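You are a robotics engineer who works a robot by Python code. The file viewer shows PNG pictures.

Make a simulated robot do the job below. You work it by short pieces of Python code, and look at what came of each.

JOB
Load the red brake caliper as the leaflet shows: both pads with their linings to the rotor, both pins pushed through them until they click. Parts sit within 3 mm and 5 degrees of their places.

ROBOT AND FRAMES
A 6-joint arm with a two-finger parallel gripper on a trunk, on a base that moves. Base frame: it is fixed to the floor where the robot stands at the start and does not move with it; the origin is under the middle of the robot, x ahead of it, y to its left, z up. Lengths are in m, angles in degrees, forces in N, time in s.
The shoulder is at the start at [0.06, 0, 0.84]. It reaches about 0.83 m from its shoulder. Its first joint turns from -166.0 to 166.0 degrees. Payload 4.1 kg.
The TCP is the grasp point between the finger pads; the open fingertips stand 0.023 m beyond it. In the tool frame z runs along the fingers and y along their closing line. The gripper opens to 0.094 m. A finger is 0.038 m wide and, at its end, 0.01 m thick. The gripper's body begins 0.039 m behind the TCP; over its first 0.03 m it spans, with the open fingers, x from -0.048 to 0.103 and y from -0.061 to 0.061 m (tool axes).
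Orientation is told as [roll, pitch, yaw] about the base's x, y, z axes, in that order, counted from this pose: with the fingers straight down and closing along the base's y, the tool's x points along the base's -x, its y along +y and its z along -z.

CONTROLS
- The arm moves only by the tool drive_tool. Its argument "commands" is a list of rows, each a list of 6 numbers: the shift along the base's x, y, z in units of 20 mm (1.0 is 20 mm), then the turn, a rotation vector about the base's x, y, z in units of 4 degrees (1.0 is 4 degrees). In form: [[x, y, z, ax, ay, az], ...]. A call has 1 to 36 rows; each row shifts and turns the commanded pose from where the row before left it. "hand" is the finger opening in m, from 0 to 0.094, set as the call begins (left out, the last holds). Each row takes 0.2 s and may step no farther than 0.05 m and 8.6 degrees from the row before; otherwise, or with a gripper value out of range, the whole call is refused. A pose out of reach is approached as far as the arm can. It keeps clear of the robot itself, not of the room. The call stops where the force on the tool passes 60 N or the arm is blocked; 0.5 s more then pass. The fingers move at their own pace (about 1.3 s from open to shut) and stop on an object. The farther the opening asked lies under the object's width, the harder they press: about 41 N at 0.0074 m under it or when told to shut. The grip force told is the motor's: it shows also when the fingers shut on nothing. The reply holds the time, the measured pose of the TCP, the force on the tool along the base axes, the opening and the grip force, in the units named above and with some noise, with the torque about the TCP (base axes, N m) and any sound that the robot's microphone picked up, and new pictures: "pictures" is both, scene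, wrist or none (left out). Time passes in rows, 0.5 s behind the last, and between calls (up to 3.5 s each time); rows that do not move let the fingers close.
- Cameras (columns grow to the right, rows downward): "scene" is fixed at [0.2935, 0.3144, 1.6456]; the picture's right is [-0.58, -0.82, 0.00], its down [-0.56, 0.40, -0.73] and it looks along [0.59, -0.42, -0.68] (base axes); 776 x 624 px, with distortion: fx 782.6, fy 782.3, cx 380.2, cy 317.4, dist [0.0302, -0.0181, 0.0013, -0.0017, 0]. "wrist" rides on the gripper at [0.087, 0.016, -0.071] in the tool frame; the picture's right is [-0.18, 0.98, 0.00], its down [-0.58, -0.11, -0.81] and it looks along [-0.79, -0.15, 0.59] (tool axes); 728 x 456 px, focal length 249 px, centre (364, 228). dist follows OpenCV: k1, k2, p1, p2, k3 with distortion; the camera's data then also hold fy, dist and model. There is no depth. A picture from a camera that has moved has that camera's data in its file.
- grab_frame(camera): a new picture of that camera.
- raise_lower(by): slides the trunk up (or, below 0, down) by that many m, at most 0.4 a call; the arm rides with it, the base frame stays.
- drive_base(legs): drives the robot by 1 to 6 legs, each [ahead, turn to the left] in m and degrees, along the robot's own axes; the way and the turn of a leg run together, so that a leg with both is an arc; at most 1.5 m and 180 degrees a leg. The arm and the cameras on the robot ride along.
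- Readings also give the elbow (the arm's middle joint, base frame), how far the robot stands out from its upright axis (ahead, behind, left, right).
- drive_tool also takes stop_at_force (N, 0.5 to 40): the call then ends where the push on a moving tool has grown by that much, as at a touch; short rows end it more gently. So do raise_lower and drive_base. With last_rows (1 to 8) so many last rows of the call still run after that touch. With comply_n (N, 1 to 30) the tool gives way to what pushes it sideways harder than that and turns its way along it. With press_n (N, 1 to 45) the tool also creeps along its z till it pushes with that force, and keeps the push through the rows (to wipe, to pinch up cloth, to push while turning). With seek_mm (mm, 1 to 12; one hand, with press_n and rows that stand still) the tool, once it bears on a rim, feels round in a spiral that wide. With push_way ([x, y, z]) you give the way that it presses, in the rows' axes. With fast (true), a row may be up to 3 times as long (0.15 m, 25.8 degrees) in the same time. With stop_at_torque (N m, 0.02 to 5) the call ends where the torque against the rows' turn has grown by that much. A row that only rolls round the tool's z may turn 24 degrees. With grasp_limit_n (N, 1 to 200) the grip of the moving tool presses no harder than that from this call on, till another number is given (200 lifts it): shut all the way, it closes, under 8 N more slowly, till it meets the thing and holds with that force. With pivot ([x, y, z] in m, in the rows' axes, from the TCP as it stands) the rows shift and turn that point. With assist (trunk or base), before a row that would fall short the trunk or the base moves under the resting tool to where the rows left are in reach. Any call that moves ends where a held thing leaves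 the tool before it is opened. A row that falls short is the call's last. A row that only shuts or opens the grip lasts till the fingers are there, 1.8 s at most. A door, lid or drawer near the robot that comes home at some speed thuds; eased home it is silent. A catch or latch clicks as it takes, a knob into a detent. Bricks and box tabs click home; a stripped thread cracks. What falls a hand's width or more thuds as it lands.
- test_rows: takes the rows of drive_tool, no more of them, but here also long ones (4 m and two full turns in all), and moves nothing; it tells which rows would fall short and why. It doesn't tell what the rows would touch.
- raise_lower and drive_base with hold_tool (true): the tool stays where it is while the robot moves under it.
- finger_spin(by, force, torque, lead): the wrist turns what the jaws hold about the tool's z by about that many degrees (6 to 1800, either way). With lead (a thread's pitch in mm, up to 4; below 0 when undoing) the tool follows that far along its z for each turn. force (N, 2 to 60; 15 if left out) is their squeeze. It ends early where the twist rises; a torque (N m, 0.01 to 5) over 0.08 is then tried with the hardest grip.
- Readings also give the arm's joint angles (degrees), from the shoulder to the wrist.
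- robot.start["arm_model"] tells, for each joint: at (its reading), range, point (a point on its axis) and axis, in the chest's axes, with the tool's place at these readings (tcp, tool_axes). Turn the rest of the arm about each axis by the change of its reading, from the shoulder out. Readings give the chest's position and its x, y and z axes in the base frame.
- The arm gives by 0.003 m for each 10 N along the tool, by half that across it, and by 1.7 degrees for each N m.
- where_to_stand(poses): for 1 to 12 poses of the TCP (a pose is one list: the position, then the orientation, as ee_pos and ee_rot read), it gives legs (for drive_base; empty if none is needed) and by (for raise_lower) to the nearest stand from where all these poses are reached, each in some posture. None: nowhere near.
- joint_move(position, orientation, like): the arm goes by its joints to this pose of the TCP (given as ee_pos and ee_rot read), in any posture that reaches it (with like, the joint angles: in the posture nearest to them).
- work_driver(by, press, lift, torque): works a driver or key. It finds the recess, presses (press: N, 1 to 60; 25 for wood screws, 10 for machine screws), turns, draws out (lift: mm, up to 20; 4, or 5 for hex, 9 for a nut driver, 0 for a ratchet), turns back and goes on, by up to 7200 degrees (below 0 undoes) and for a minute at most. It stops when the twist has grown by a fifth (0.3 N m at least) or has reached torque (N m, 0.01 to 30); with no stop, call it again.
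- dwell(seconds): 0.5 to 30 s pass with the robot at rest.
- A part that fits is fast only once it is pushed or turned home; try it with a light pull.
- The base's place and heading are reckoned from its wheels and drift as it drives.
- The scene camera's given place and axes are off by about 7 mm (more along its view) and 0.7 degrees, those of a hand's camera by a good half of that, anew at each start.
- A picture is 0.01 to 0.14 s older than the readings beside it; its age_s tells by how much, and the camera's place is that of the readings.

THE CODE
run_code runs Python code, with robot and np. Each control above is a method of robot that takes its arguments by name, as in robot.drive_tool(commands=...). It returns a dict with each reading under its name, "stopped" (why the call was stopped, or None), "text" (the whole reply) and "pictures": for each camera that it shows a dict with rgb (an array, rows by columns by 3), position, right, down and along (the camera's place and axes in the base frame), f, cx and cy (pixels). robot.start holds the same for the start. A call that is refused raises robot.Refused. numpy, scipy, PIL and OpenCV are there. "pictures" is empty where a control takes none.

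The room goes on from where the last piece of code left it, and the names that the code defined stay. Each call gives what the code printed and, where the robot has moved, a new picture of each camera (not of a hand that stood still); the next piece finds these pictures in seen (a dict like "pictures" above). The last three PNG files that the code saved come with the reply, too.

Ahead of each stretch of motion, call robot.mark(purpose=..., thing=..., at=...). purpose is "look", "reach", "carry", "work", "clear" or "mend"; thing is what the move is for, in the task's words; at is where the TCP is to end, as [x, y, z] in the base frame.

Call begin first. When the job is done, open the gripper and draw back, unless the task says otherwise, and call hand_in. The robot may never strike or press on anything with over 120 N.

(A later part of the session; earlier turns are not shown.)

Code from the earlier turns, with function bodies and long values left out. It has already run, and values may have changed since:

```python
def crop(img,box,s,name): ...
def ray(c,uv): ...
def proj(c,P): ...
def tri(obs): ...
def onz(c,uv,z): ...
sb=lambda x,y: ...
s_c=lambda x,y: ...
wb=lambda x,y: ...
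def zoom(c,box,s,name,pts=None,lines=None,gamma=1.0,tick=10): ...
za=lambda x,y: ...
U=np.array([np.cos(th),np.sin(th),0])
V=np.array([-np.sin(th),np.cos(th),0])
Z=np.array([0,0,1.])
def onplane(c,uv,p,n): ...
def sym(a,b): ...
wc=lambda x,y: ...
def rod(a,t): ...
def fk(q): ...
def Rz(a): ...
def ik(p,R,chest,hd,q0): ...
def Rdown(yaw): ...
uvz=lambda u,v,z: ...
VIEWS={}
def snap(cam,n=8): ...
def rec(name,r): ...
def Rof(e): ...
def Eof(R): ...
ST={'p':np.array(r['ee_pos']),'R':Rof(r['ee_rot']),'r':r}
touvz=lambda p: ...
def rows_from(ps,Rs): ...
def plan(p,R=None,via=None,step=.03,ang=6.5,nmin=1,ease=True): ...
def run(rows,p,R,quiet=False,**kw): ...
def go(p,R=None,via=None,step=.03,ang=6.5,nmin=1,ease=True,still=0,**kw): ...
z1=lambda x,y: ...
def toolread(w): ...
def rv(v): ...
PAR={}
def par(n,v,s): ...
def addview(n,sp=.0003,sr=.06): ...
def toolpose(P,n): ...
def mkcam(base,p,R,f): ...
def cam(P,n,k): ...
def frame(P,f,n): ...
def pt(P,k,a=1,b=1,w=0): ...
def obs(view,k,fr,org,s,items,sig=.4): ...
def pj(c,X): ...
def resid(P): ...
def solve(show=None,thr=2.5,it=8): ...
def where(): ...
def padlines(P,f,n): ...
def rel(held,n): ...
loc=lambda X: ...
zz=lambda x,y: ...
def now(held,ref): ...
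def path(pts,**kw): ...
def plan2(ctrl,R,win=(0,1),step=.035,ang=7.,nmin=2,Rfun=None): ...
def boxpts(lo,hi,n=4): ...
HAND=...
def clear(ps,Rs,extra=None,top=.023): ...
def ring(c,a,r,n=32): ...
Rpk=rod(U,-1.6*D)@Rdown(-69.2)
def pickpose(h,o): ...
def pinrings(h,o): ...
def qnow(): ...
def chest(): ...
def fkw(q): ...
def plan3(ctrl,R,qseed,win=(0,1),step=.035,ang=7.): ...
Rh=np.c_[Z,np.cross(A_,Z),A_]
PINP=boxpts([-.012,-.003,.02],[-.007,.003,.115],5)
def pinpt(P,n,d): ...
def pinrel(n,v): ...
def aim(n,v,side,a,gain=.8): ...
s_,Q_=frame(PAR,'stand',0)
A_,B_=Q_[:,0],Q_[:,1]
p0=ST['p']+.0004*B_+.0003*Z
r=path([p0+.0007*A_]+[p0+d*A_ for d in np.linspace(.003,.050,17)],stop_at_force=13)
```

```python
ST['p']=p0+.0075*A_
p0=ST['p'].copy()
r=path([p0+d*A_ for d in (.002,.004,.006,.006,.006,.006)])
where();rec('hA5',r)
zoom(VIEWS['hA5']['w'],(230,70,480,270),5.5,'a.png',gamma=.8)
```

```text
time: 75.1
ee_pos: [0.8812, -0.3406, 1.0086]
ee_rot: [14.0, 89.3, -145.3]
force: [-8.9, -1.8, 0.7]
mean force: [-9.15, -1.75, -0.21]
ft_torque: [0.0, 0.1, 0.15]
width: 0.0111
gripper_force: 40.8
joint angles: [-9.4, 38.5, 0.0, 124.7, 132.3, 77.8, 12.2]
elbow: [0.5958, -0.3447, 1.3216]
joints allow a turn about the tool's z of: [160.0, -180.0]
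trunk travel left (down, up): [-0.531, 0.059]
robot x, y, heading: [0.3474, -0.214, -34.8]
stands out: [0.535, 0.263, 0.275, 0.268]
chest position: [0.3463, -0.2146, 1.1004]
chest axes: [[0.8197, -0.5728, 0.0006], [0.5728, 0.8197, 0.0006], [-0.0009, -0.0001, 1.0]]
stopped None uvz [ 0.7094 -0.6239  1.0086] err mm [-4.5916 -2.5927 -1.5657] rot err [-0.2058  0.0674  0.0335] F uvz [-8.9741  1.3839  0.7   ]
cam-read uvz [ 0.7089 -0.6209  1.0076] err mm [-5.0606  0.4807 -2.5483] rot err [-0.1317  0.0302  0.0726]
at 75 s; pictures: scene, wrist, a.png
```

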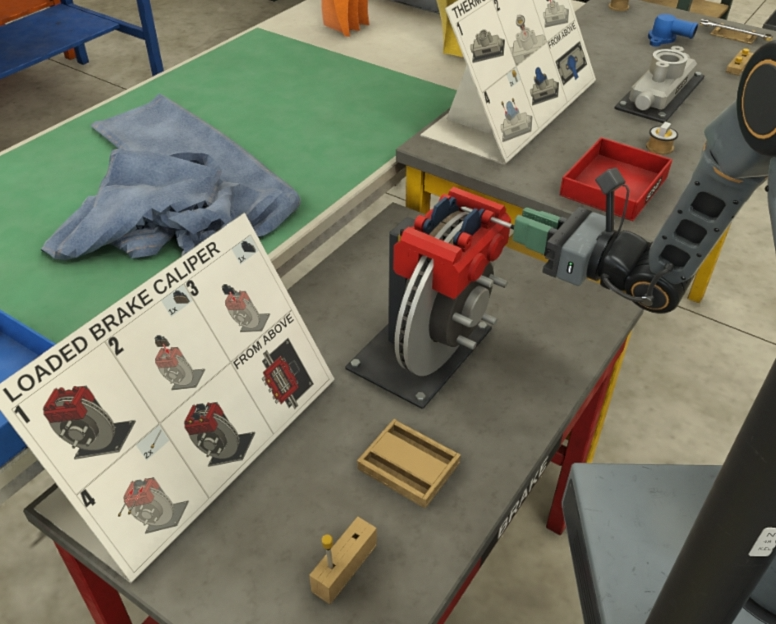

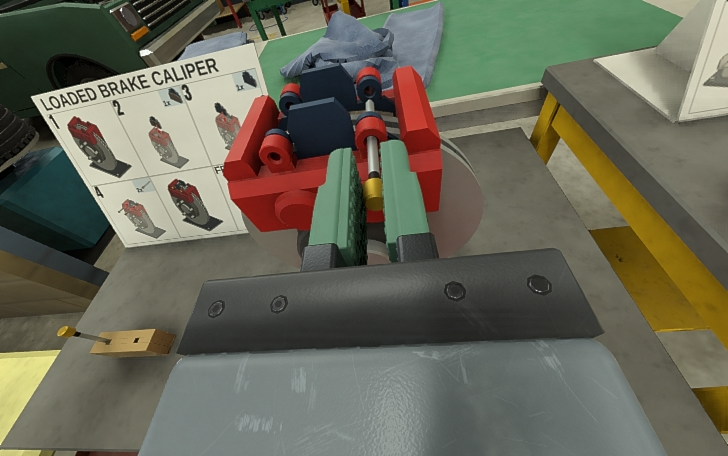

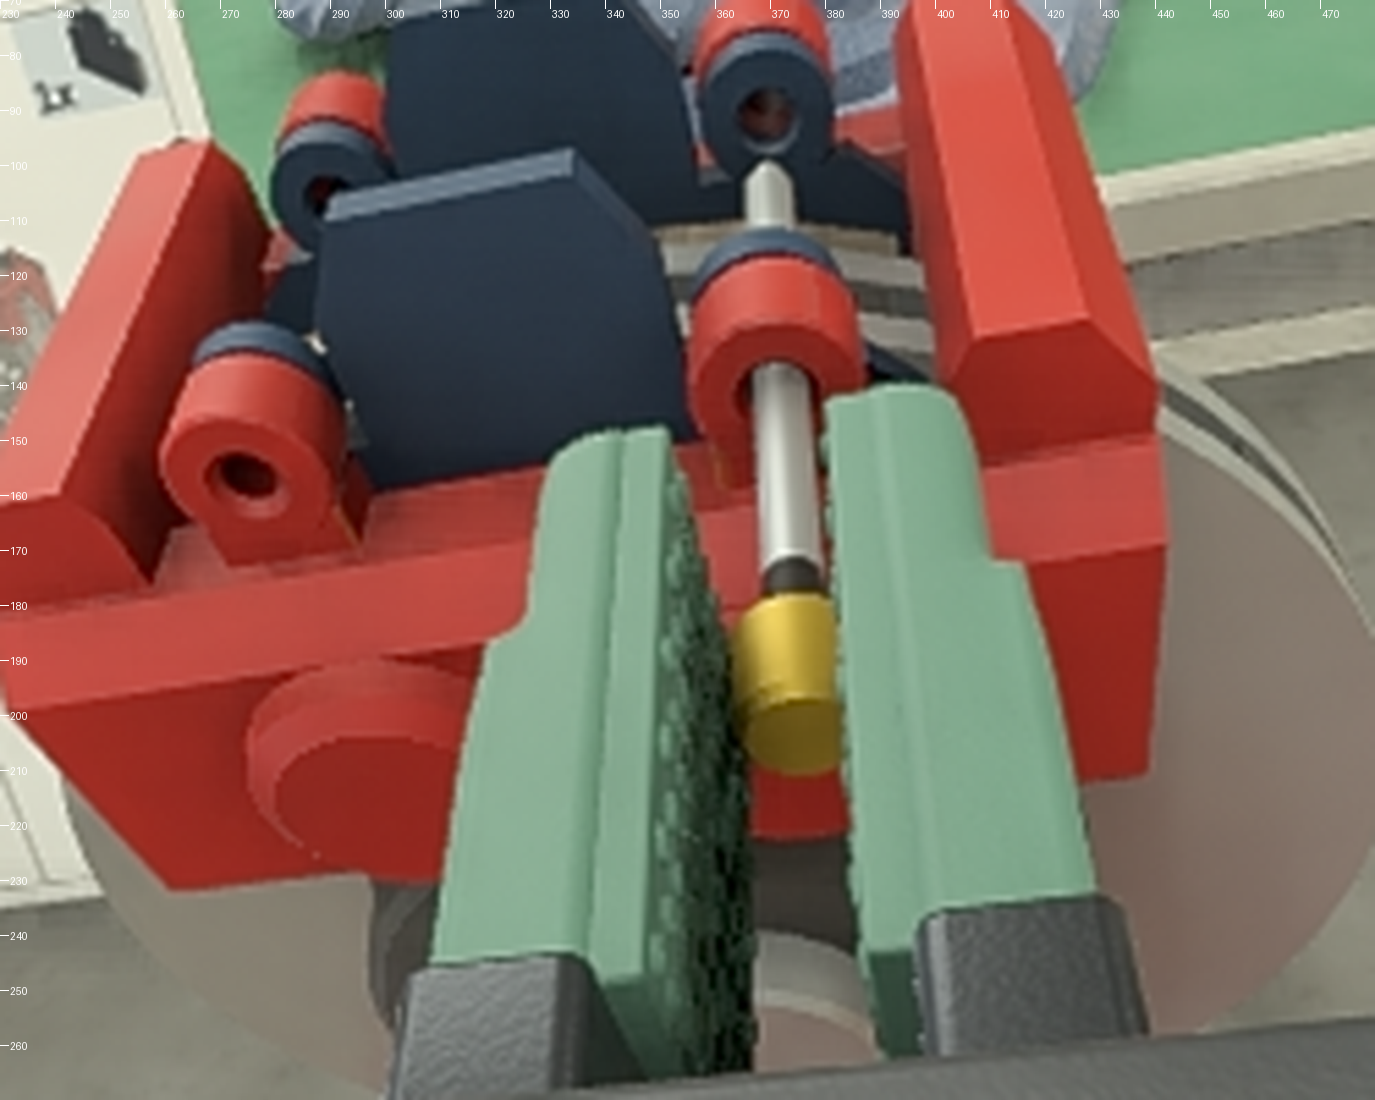

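```python
def ft(r):
    print('  meanF uvz',touvz(r.get('mean force',r['force'])),'T uvz',touvz(r['ft_torque']),[l for l in r['text'].split('\n') if 'sound' in l or 'click' in l or 'hear' in l])
p0=ST['p']+.0007*B_
r=path([p0+d*A_ for d in (.001,.003,.003,.003,.003)],quiet=True);ft(r)
where();rec('hA6',r)
zoom(VIEWS['hA6']['w'],(230,70,480,270),5.5,'a.png',gamma=.8)
```

```text
stopped None uvz [ 0.713  -0.6215  1.0088] err mm [-3.9346 -0.9406 -1.3657] rot err [-0.2295  0.0503  0.0337] F uvz [-9.2902  1.3936  0.4   ]
  meanF uvz [-9.102   0.1096  0.14  ] T uvz [0.0173 0.0469 0.05  ] []
cam-read uvz [ 0.7118 -0.6204  1.0066] err mm [-5.2045  0.1921 -3.5698] rot err [-0.2031  0.1007 -0.1105]
at 76 s; pictures: scene, wrist, a.png
```

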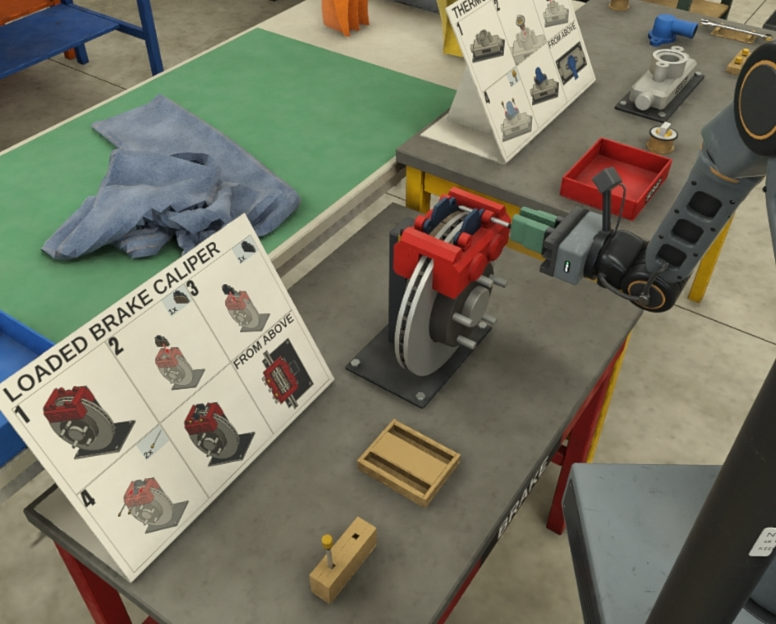

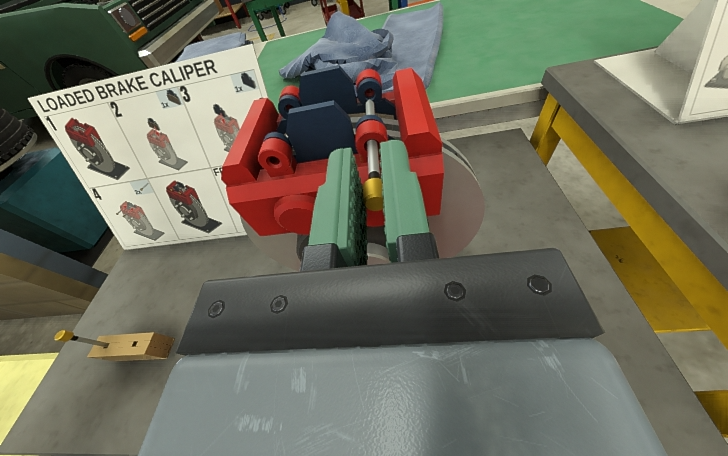

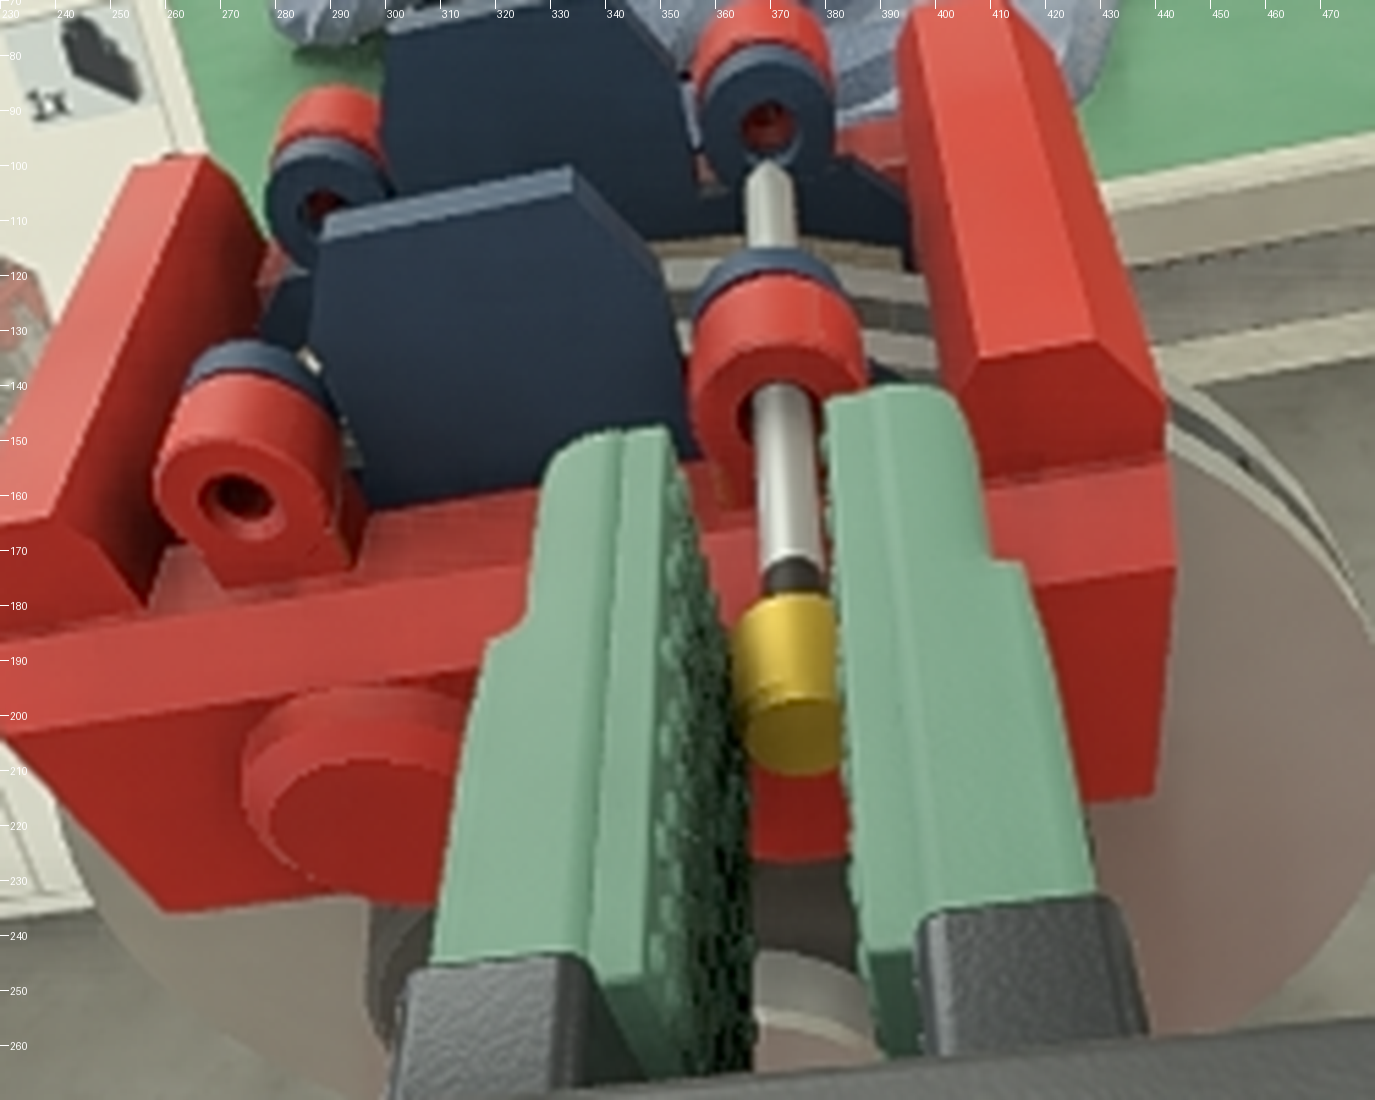

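```python
p0=ST['p'].copy()
r=path([p0+d*A_ for d in np.linspace(.003,.040,13)]+[p0+.040*A_]*2,stop_at_force=20);ft(r)
where();rec('hA7',r)
zoom(VIEWS['hA7']['w'],(230,70,480,270),5.5,'a.png',gamma=.8)
zoom(VIEWS['hA7']['s'],(400,170,600,300),7,'b.png',gamma=.8)
```

```text
time: 79.4
ee_pos: [0.917, -0.3246, 1.0091]
ee_rot: [10.7, 89.4, -148.7]
force: [-21.2, -4.1, 3.2]
mean force: [-20.46, -3.25, 3.66]
ft_torque: [0.0, 0.03, 0.16]
width: 0.0111
gripper_force: 40.5
joint angles: [-13.8, 40.9, 0.0, 118.7, 136.2, 74.2, 13.9]
elbow: [0.6116, -0.3308, 1.3155]
joints allow a turn about the tool's z of: [150.0, -180.0]
trunk travel left (down, up): [-0.531, 0.059]
robot x, y, heading: [0.3473, -0.2139, -34.9]
stands out: [0.557, 0.263, 0.274, 0.268]
chest position: [0.3453, -0.2151, 1.1007]
chest axes: [[0.8195, -0.573, 0.0017], [0.573, 0.8195, 0.0015], [-0.0022, -0.0003, 1.0]]
heard: snap
stopped None uvz [ 0.7485 -0.6213  1.0091] err mm [-8.4577 -1.1388 -1.0657] rot err [-0.1199  0.0042 -0.0668] F uvz [-21.3118   3.4725   3.2   ]
  meanF uvz [-20.3238   4.0147   3.66  ] T uvz [0.0104 0.0282 0.16  ] ['heard: snap']
cam-read uvz [ 0.747  -0.6195  1.0083] err mm [-9.9546  0.5865 -1.8568] rot err [-0.1029  0.0579  0.01  ]
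at 79 s; pictures: scene, wrist, a.png, b.png
```

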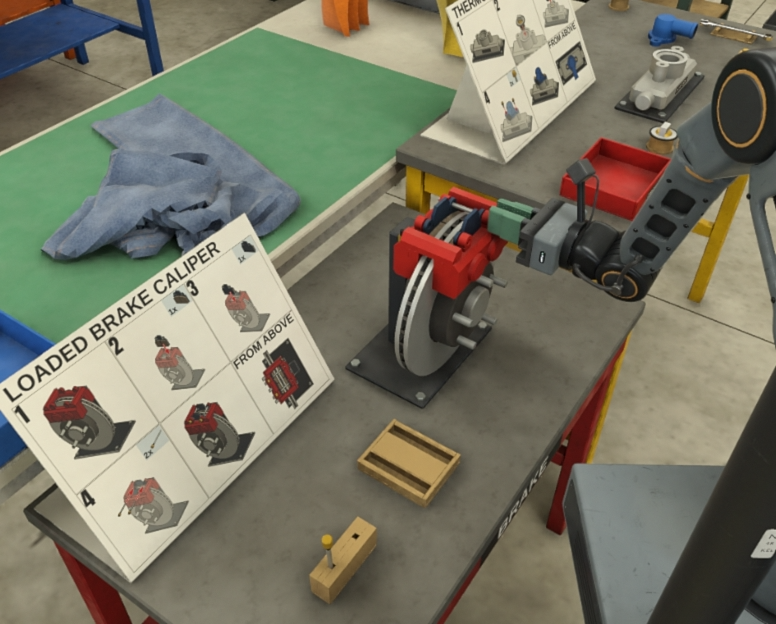

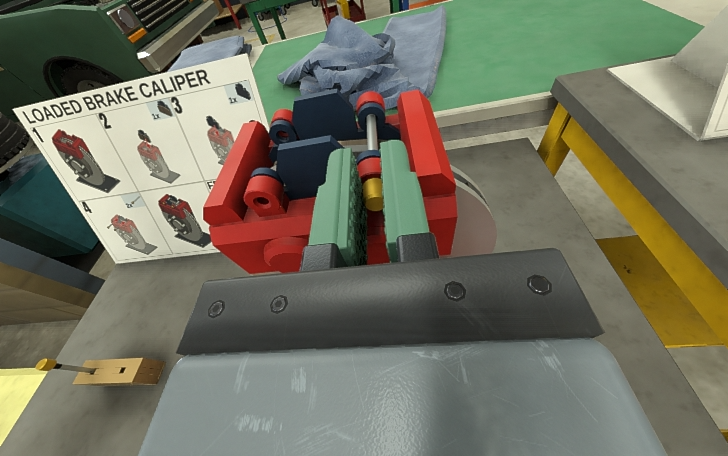

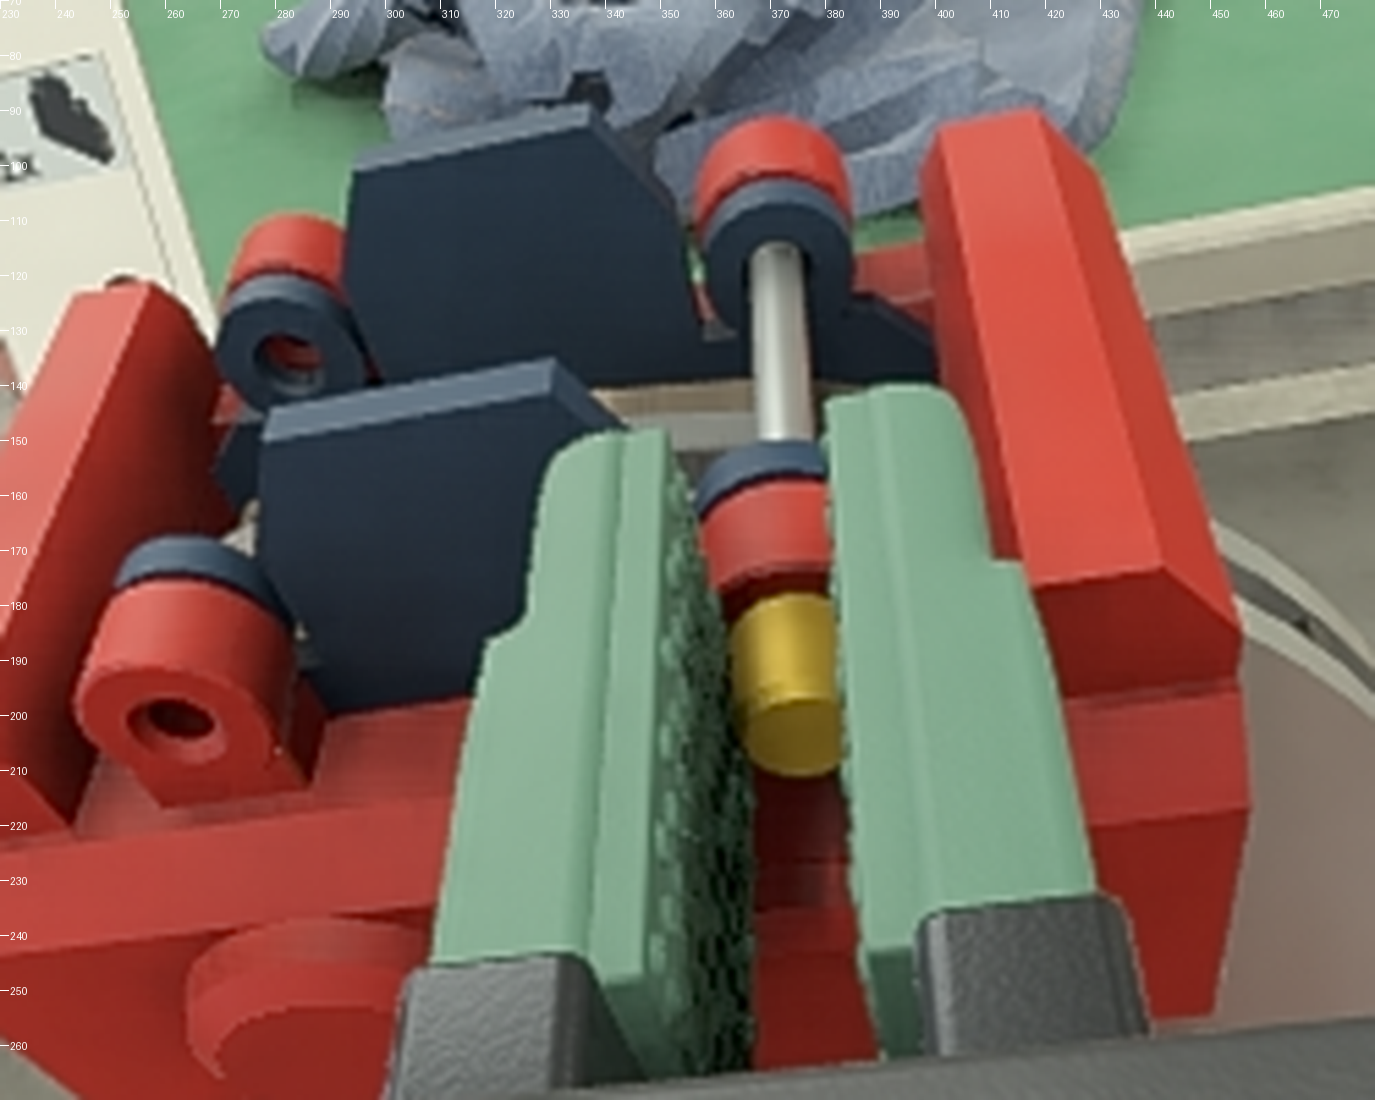

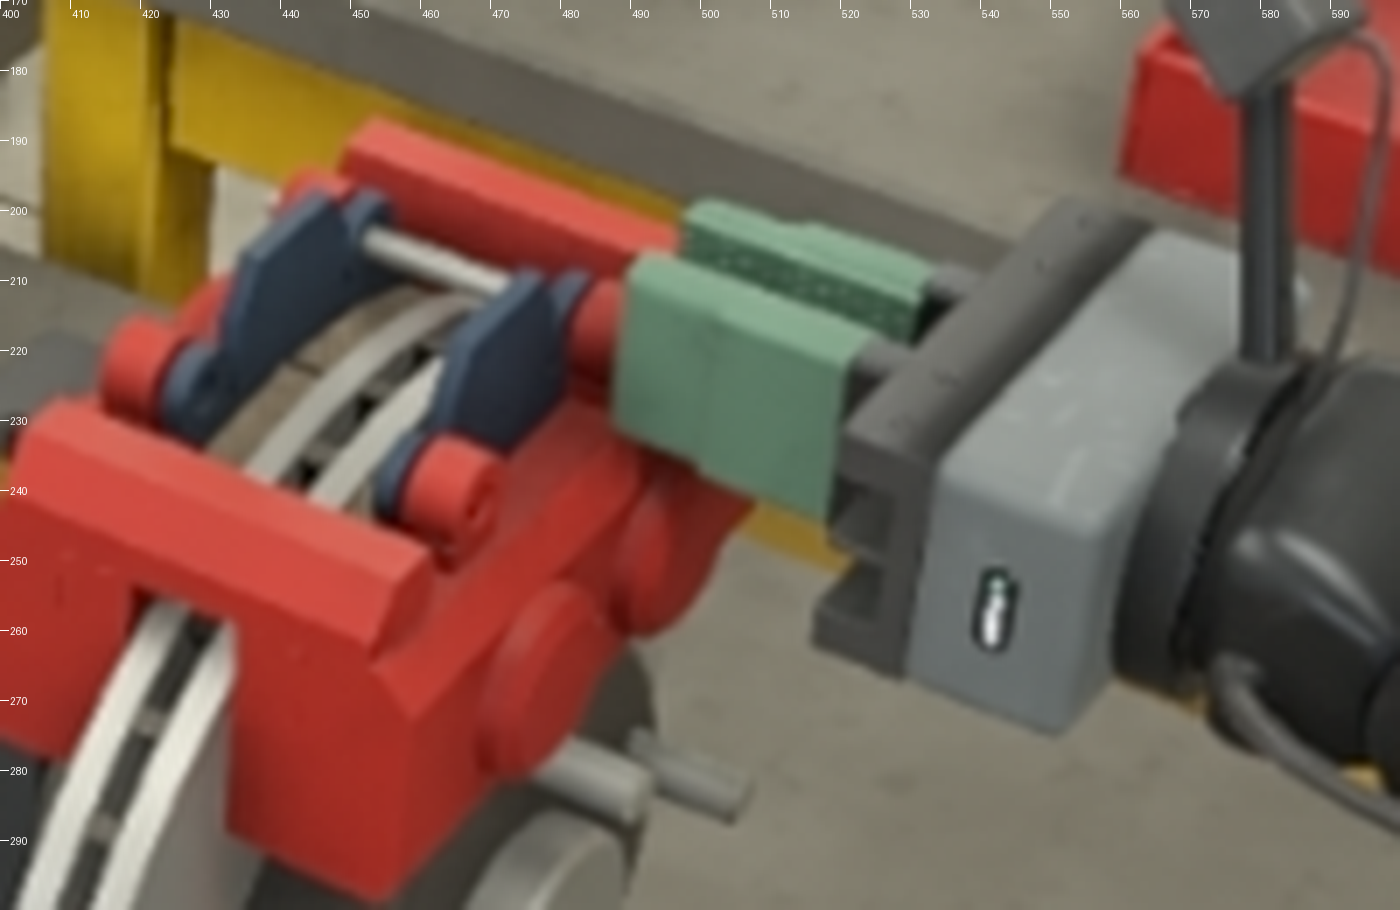

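```python
p0=ST['p'].copy();e=-.012*A_-.0008*B_
r=path([p0+e*k for k in (.25,.5,.75,1,1,1)],quiet=True);ft(r)
where();rec('hA8',r)
zoom(VIEWS['hA8']['w'],(230,70,480,270),5.5,'a.png',gamma=.8)
```

```text
stopped None uvz [ 0.7484 -0.6215  1.009 ] err mm [ 3.4631 -0.3869 -1.1657] rot err [-0.3306 -0.0441  0.3343] F uvz [ 8.7696  3.2732 -1.8   ]
  meanF uvz [ 6.9488  2.0891 -0.75  ] T uvz [ 0.0504 -0.0079  0.16  ] []
cam-read uvz [ 0.7469 -0.6197  1.0082] err mm [ 1.9376  1.3305 -1.9687] rot err [-0.2105 -0.1006  0.2508]
at 81 s; pictures: scene, wrist, a.png
```

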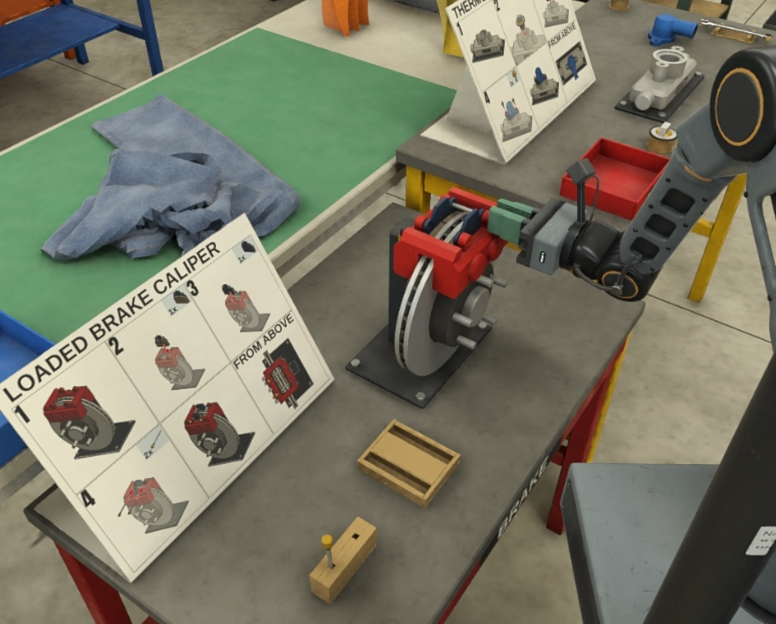

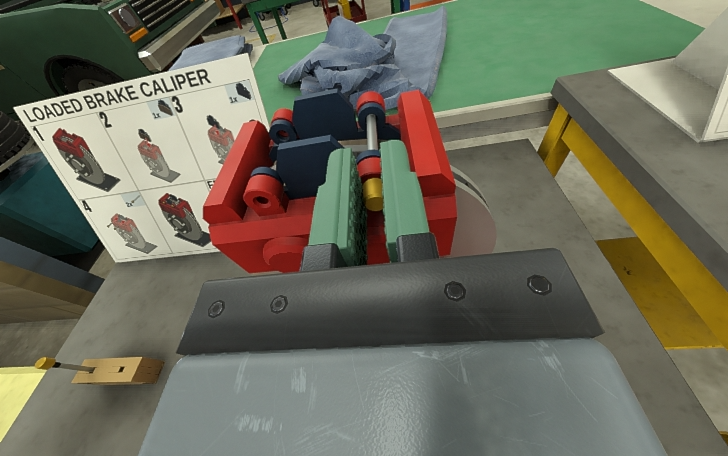

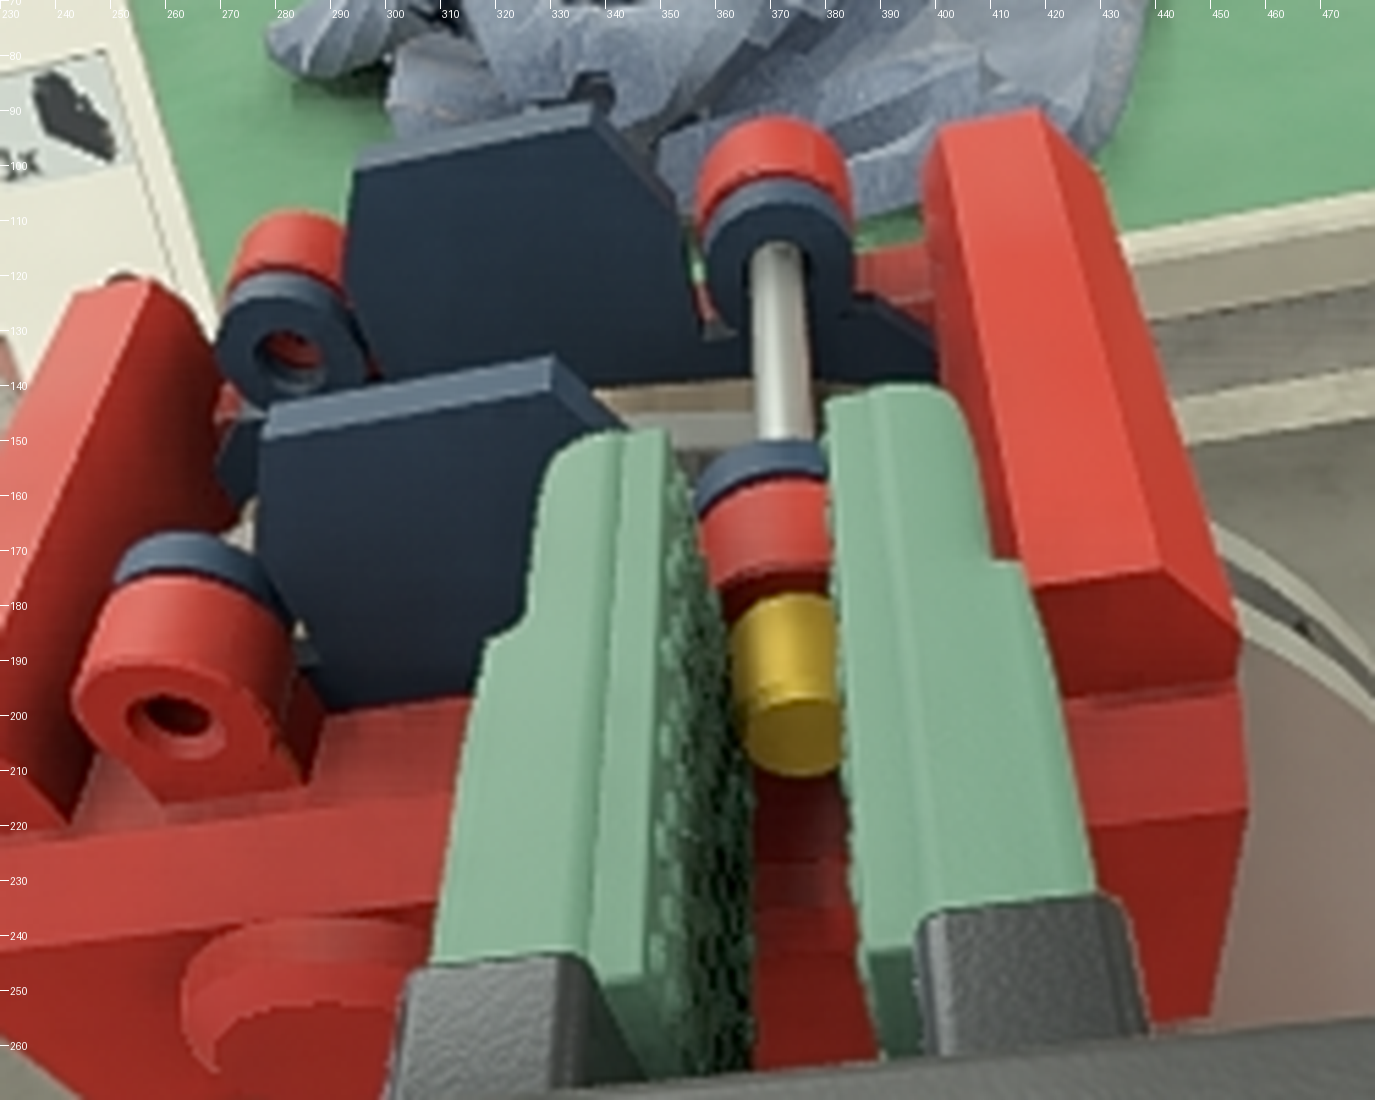

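```python
robot.mark(purpose='clear',thing='first pin',at=list(ST['p']-.03*A_))
q=ST['p'].copy()
r=path([q,q,q,q-.006*A_,q-.018*A_,q-.03*A_],hand=0.026,quiet=True);ft(r);rec('hA9',r)
def pickpose(h,o):
    hh=uvz(o@U+.0003,h@V,h[2]);return hh-Rpk@np.array([-.0100,0,.0135])
hB=PAR['hB'].copy();hB[2]=PAR['hA'][2]
gB=pickpose(hB,PAR['oB']);print(touvz(gB),touvz(PAR['hA']),touvz(PAR['hB']))
rows,ps,Rs,Q=plan3([uvz(.655,-.58,1.01),uvz(.68,-.30,1.0),gB+.14*Z,gB+.03*Z],Rpk,[-78,45,100,-2,35,115],win=(.05,.92),ang=7.5,step=.04)
print(len(rows),clear(ps,Rs),np.max(Q,0).round(),[round((HAND@R.T+p)[:,2].min(),3) for p,R in zip(ps,Rs)]);t=robot.test_rows(commands=rows)['text'];print(t)
if 'every row' in t and min(clear(ps,Rs))>15:
    robot.mark(purpose='reach',thing='second pin',at=list(gB))
    r=run(rows+[[0.]*6],ps[-1],Rs[-1],quiet=True);where();rec('pinB1',r);addview('pinB1',.0009,.1);print(r['joint angles'])
    zoom(cam(PAR,'pinB1','w'),(290,60,460,220),7,'a.png',lines=[ring(PAR['hB'],Z,.0052),[PAR['k1'],PAR['k2']]])
zoom(VIEWS['hA9']['s'],(400,170,600,300),7,'b.png',gamma=.8)
```

```text
stopped None uvz [ 0.7142 -0.6215  1.0094] err mm [-0.7736 -0.1219 -0.7657] rot err [-0.2711  0.0165 -0.0661] F uvz [ 0.6711  1.2448 -0.2   ]
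  meanF uvz [ 0.6711  1.2448 -0.2   ] T uvz [-0.001  -0.0316 -0.02  ] []
[ 0.7199 -0.1621  0.8353] [ 0.7225 -0.2223  0.8221] [ 0.7219 -0.1725  0.8221]
[-10.  38. 124. 133.  78.  12.] [-81.  47.  96.  -2.  38. 117.] 1.4142135781791038e-09
24 [18, 28, 38, 42, 41, 39, 41, 55, 59, 59, 68, 75, 79, 82, 82, 90, 109, 124, 141, 163, 188, 215, 243, 252, 253] [-10.  47. 135. 133.  78. 117.] [np.float64(0.963), np.float64(0.962), np.float64(0.961), np.float64(0.959), np.float64(0.957), np.float64(0.956), np.float64(0.956), np.float64(0.956), np.float64(0.956), np.float64(0.957), np.float64(0.959), np.float64(0.958), np.float64(0.955), np.float64(0.953), np.float64(0.95), np.float64(0.947), np.float64(0.944), np.float64(0.94), np.float64(0.936), np.float64(0.931), np.float64(0.924), np.float64(0.911), np.float64(0.882), np.float64(0.855), np.float64(0.842)]
every row is in reach
stopped None uvz [ 0.7218 -0.1615  0.8647] err mm [ 1.9194  0.6267 -0.61  ] rot err [-0.0295  0.0778 -0.2026] F uvz [-0.8296 -0.2275 -0.1   ]
cam-read uvz [ 0.7214 -0.1618  0.8643] err mm [ 1.467   0.2678 -1.011 ] rot err [-0.0514  0.1713 -0.1943]
[-81.2, 46.8, 0.0, 95.9, -2.2, 38.1, 117.4]
at 89 s; pictures: scene, wrist, a.png, b.png
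```

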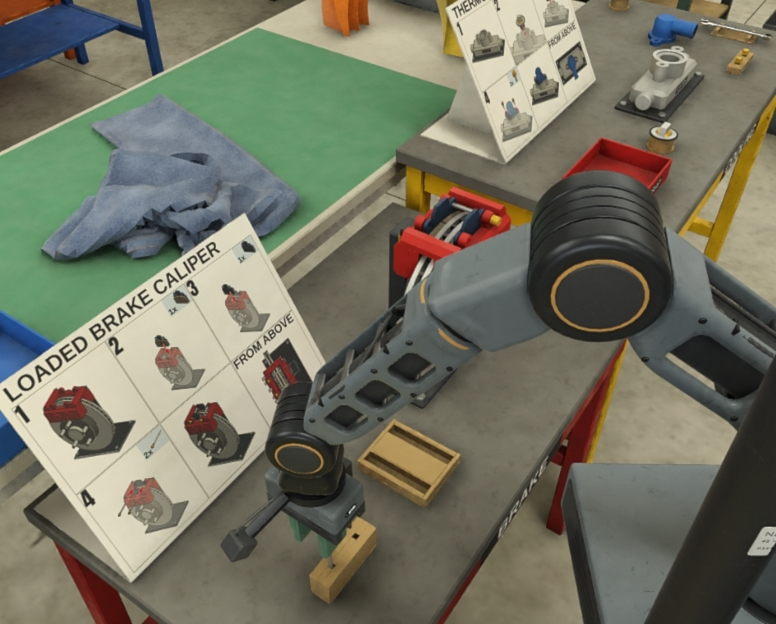

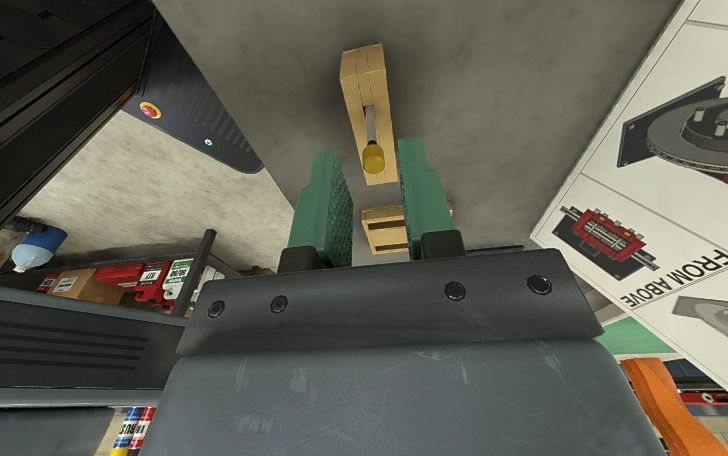

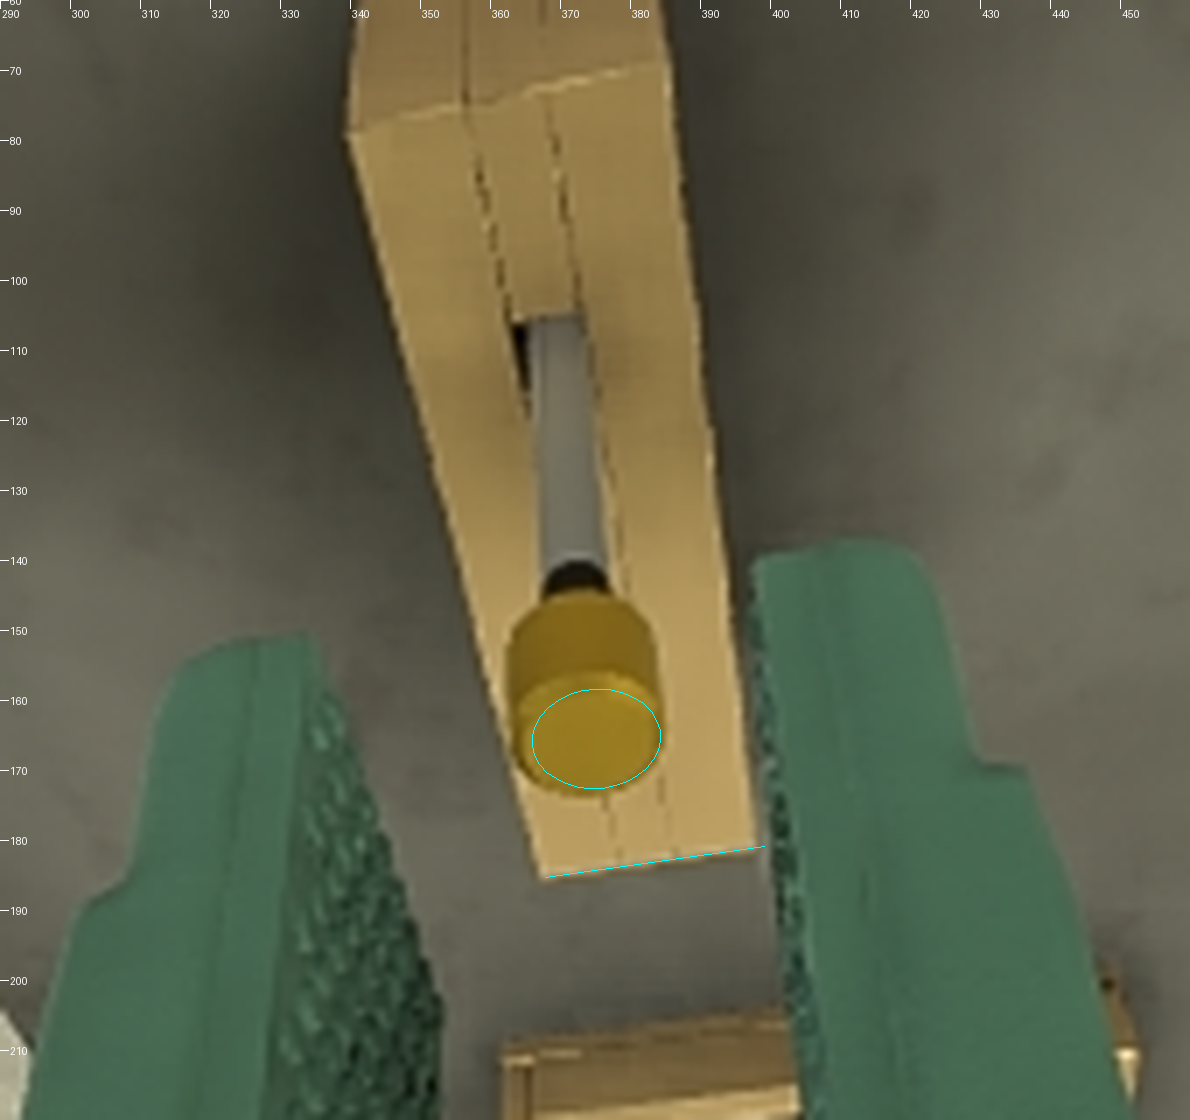

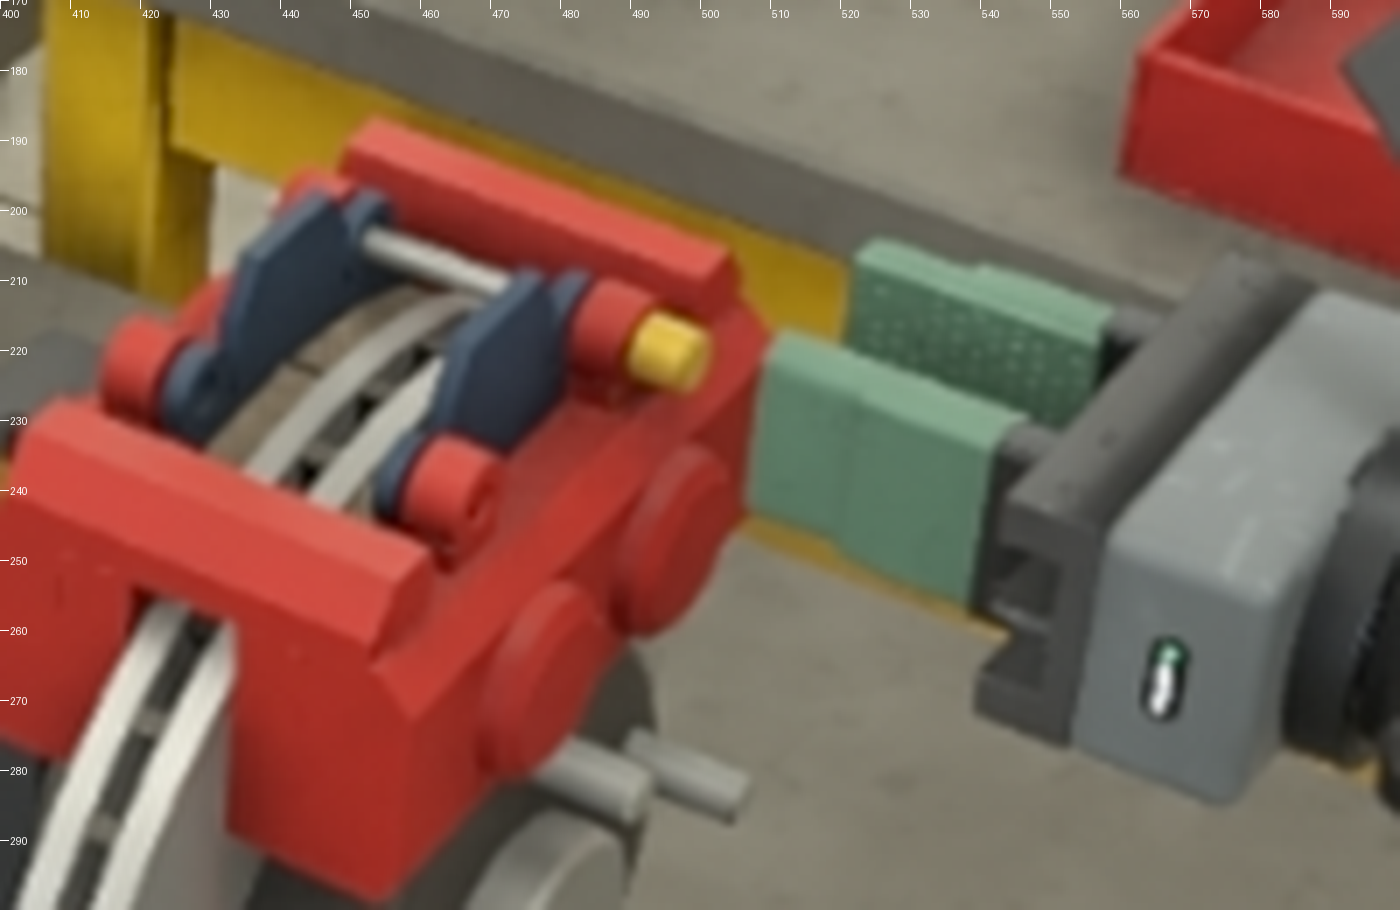

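```python
ST['p']=ST['p']+uvz(.002,.0003,-.001)
r=go(gB,step=.01,nmin=5,quiet=True);p,R=where();e=R.T@(PAR['hB']-p);print(e)
if abs(e[0]+.01)<.002 and abs(e[1]-.0015)<.002 and abs(e[2]-.0135)<.0017:
    r=go(ST['p'],hand=0.0,still=3,quiet=True);print(r['width'],r['gripper_force'],r['ft_torque'])
    robot.mark(purpose='carry',thing='second pin',at=list(uvz(.657,-.558,1.0095)))
    r=go(ST['p']-.06*Rpk[:,2],step=.014,nmin=5);where();rec('pinB3',r)
    zoom(VIEWS['pinB3']['w'],(330,90,420,225),9,'a.png')
    tgt=s_+Q_@[-.0413-.018,.0321,.002]-Rh@np.array([-.0088,0,.1108])
    rows,ps,Rs,Q=plan3([uvz(.715,-.165,1.01),uvz(.645,-.30,1.02),uvz(.62,-.54,1.013),tgt],Rh,[15,35,140,130,85,5],win=(.06,.97),ang=7.5)
    print(len(rows),clear(ps,Rs,PINP),np.max(Q,0).round());t=robot.test_rows(commands=rows)['text'];print(t)
    for p,R in list(zip(ps,Rs))[-6:]:print(Q_.T@(p+R@[-.0088,0,.114]-s_))
```

```text
stopped None uvz [ 0.7181 -0.1647  0.8356] err mm [-1.8177 -2.5801  0.29  ] rot err [-0.0295  0.0778 -0.2026] F uvz [ 0.8446 -0.3108 -0.2   ]
cam-read uvz [ 0.7177 -0.1632  0.8337] err mm [-2.2304 -1.0596 -1.6392] rot err [ 0.0395  0.1238 -0.302 ]
[-0.009   0.0042  0.0118]
at 90 s; pictures: scene, wrist
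```

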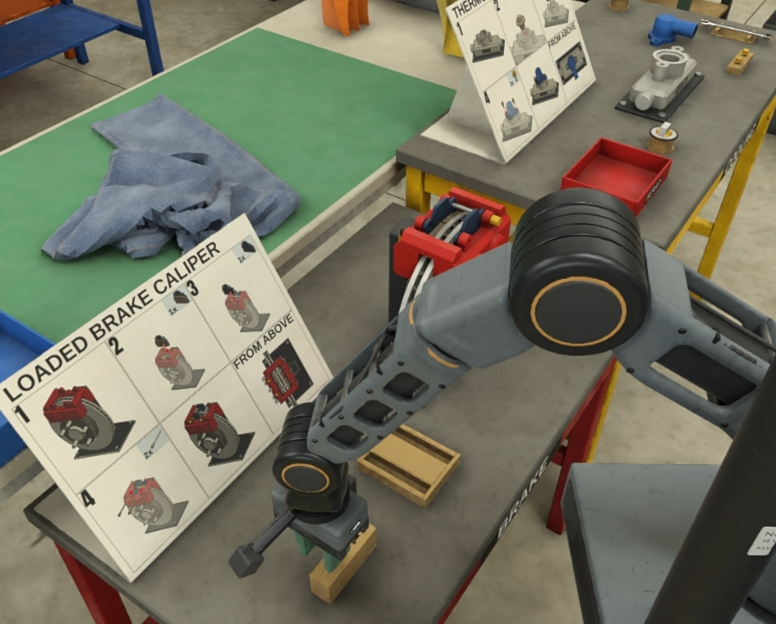

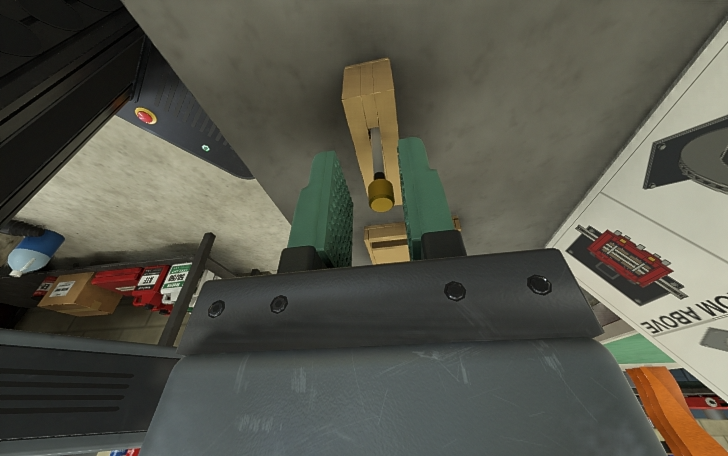

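```python
r=go(ST['p']+uvz(.0012,.0008,.001),hand=0.0,still=3,quiet=True);print(r['width'],r['gripper_force'],r['ft_torque'])
robot.mark(purpose='carry',thing='second pin',at=list(uvz(.657,-.558,1.0095)))
r=go(ST['p']-.06*Rpk[:,2],step=.014,nmin=5);where();rec('pinB3',r)
zoom(VIEWS['pinB3']['w'],(330,90,420,225),9,'a.png')
tgt=s_+Q_@[-.0413-.018,.0321,.002]-Rh@np.array([-.0088,0,.1108])
rows,ps,Rs,Q=plan3([uvz(.715,-.165,1.01),uvz(.645,-.30,1.02),uvz(.62,-.54,1.013),tgt],Rh,[15,35,140,130,85,5],win=(.06,.97),ang=7.5)
print(len(rows),clear(ps,Rs,PINP),np.max(Q,0).round());t=robot.test_rows(commands=rows)['text'];print(t)
for p,R in list(zip(ps,Rs))[-6:]:print(Q_.T@(p+R@[-.0088,0,.114]-s_))
```

```text
stopped None uvz [ 0.7195 -0.1631  0.8359] err mm [-1.5763 -1.7794 -0.41  ] rot err [-0.0653  0.1711  0.0946] F uvz [ 0.6419  0.2966 -0.1   ]
0.0114 41.2 [-0.01, -0.01, -0.03]
time: 93.0
ee_pos: [0.7279, 0.0974, 0.896]
ee_rot: [-0.1, -1.6, -69.1]
force: [-0.4, 1.0, 0.6]
ft_torque: [-0.03, 0.01, 0.01]
width: 0.0114
gripper_force: 40.8
joint angles: [-81.5, 42.3, 0.0, 97.8, -2.1, 40.8, 117.3]
elbow: [0.5581, -0.0793, 1.3063]
joints allow a turn about the tool's z of: [50.0, -290.0]
trunk travel left (down, up): [-0.531, 0.059]
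robot x, y, heading: [0.3475, -0.214, -34.8]
stands out: [0.264, 0.263, 0.564, 0.268]
chest position: [0.3469, -0.2145, 1.101]
chest axes: [[0.8206, -0.5716, 0.0001], [0.5716, 0.8206, -0.0002], [0.0001, 0.0002, 1.0]]
stopped None uvz [ 0.7168 -0.1599  0.896 ] err mm [-4.3582 -0.3001 -0.2867] rot err [-0.0297  0.0777  0.0974] F uvz [-0.0301  1.0766  0.6   ]
cam-read uvz [ 0.7165 -0.1614  0.8956] err mm [-4.6659 -1.7487 -0.6587] rot err [-0.0048  0.1642  0.065 ]
[-81.  43.  97.  -2.  41. 117.] [ -9.  33. 143. 133.  87.   3.] 1.4142135676513278e-09
25 [255, 254, 247, 228, 204, 184, 165, 148, 132, 112, 101, 100, 105, 105, 105, 104, 99, 100, 103, 94, 73, 60, 30, 5, 2, 0] [ -9.  43. 146. 133.  87. 117.]
every row is in reach
[-0.0735  0.169  -0.0091]
[-0.0694  0.1382 -0.0058]
[-0.0664  0.1061 -0.003 ]
[-0.0639  0.0725 -0.0005]
[-0.061   0.0446  0.0014]
[-0.0561  0.0321  0.002 ]
at 93 s; pictures: scene, wrist, a.png
```

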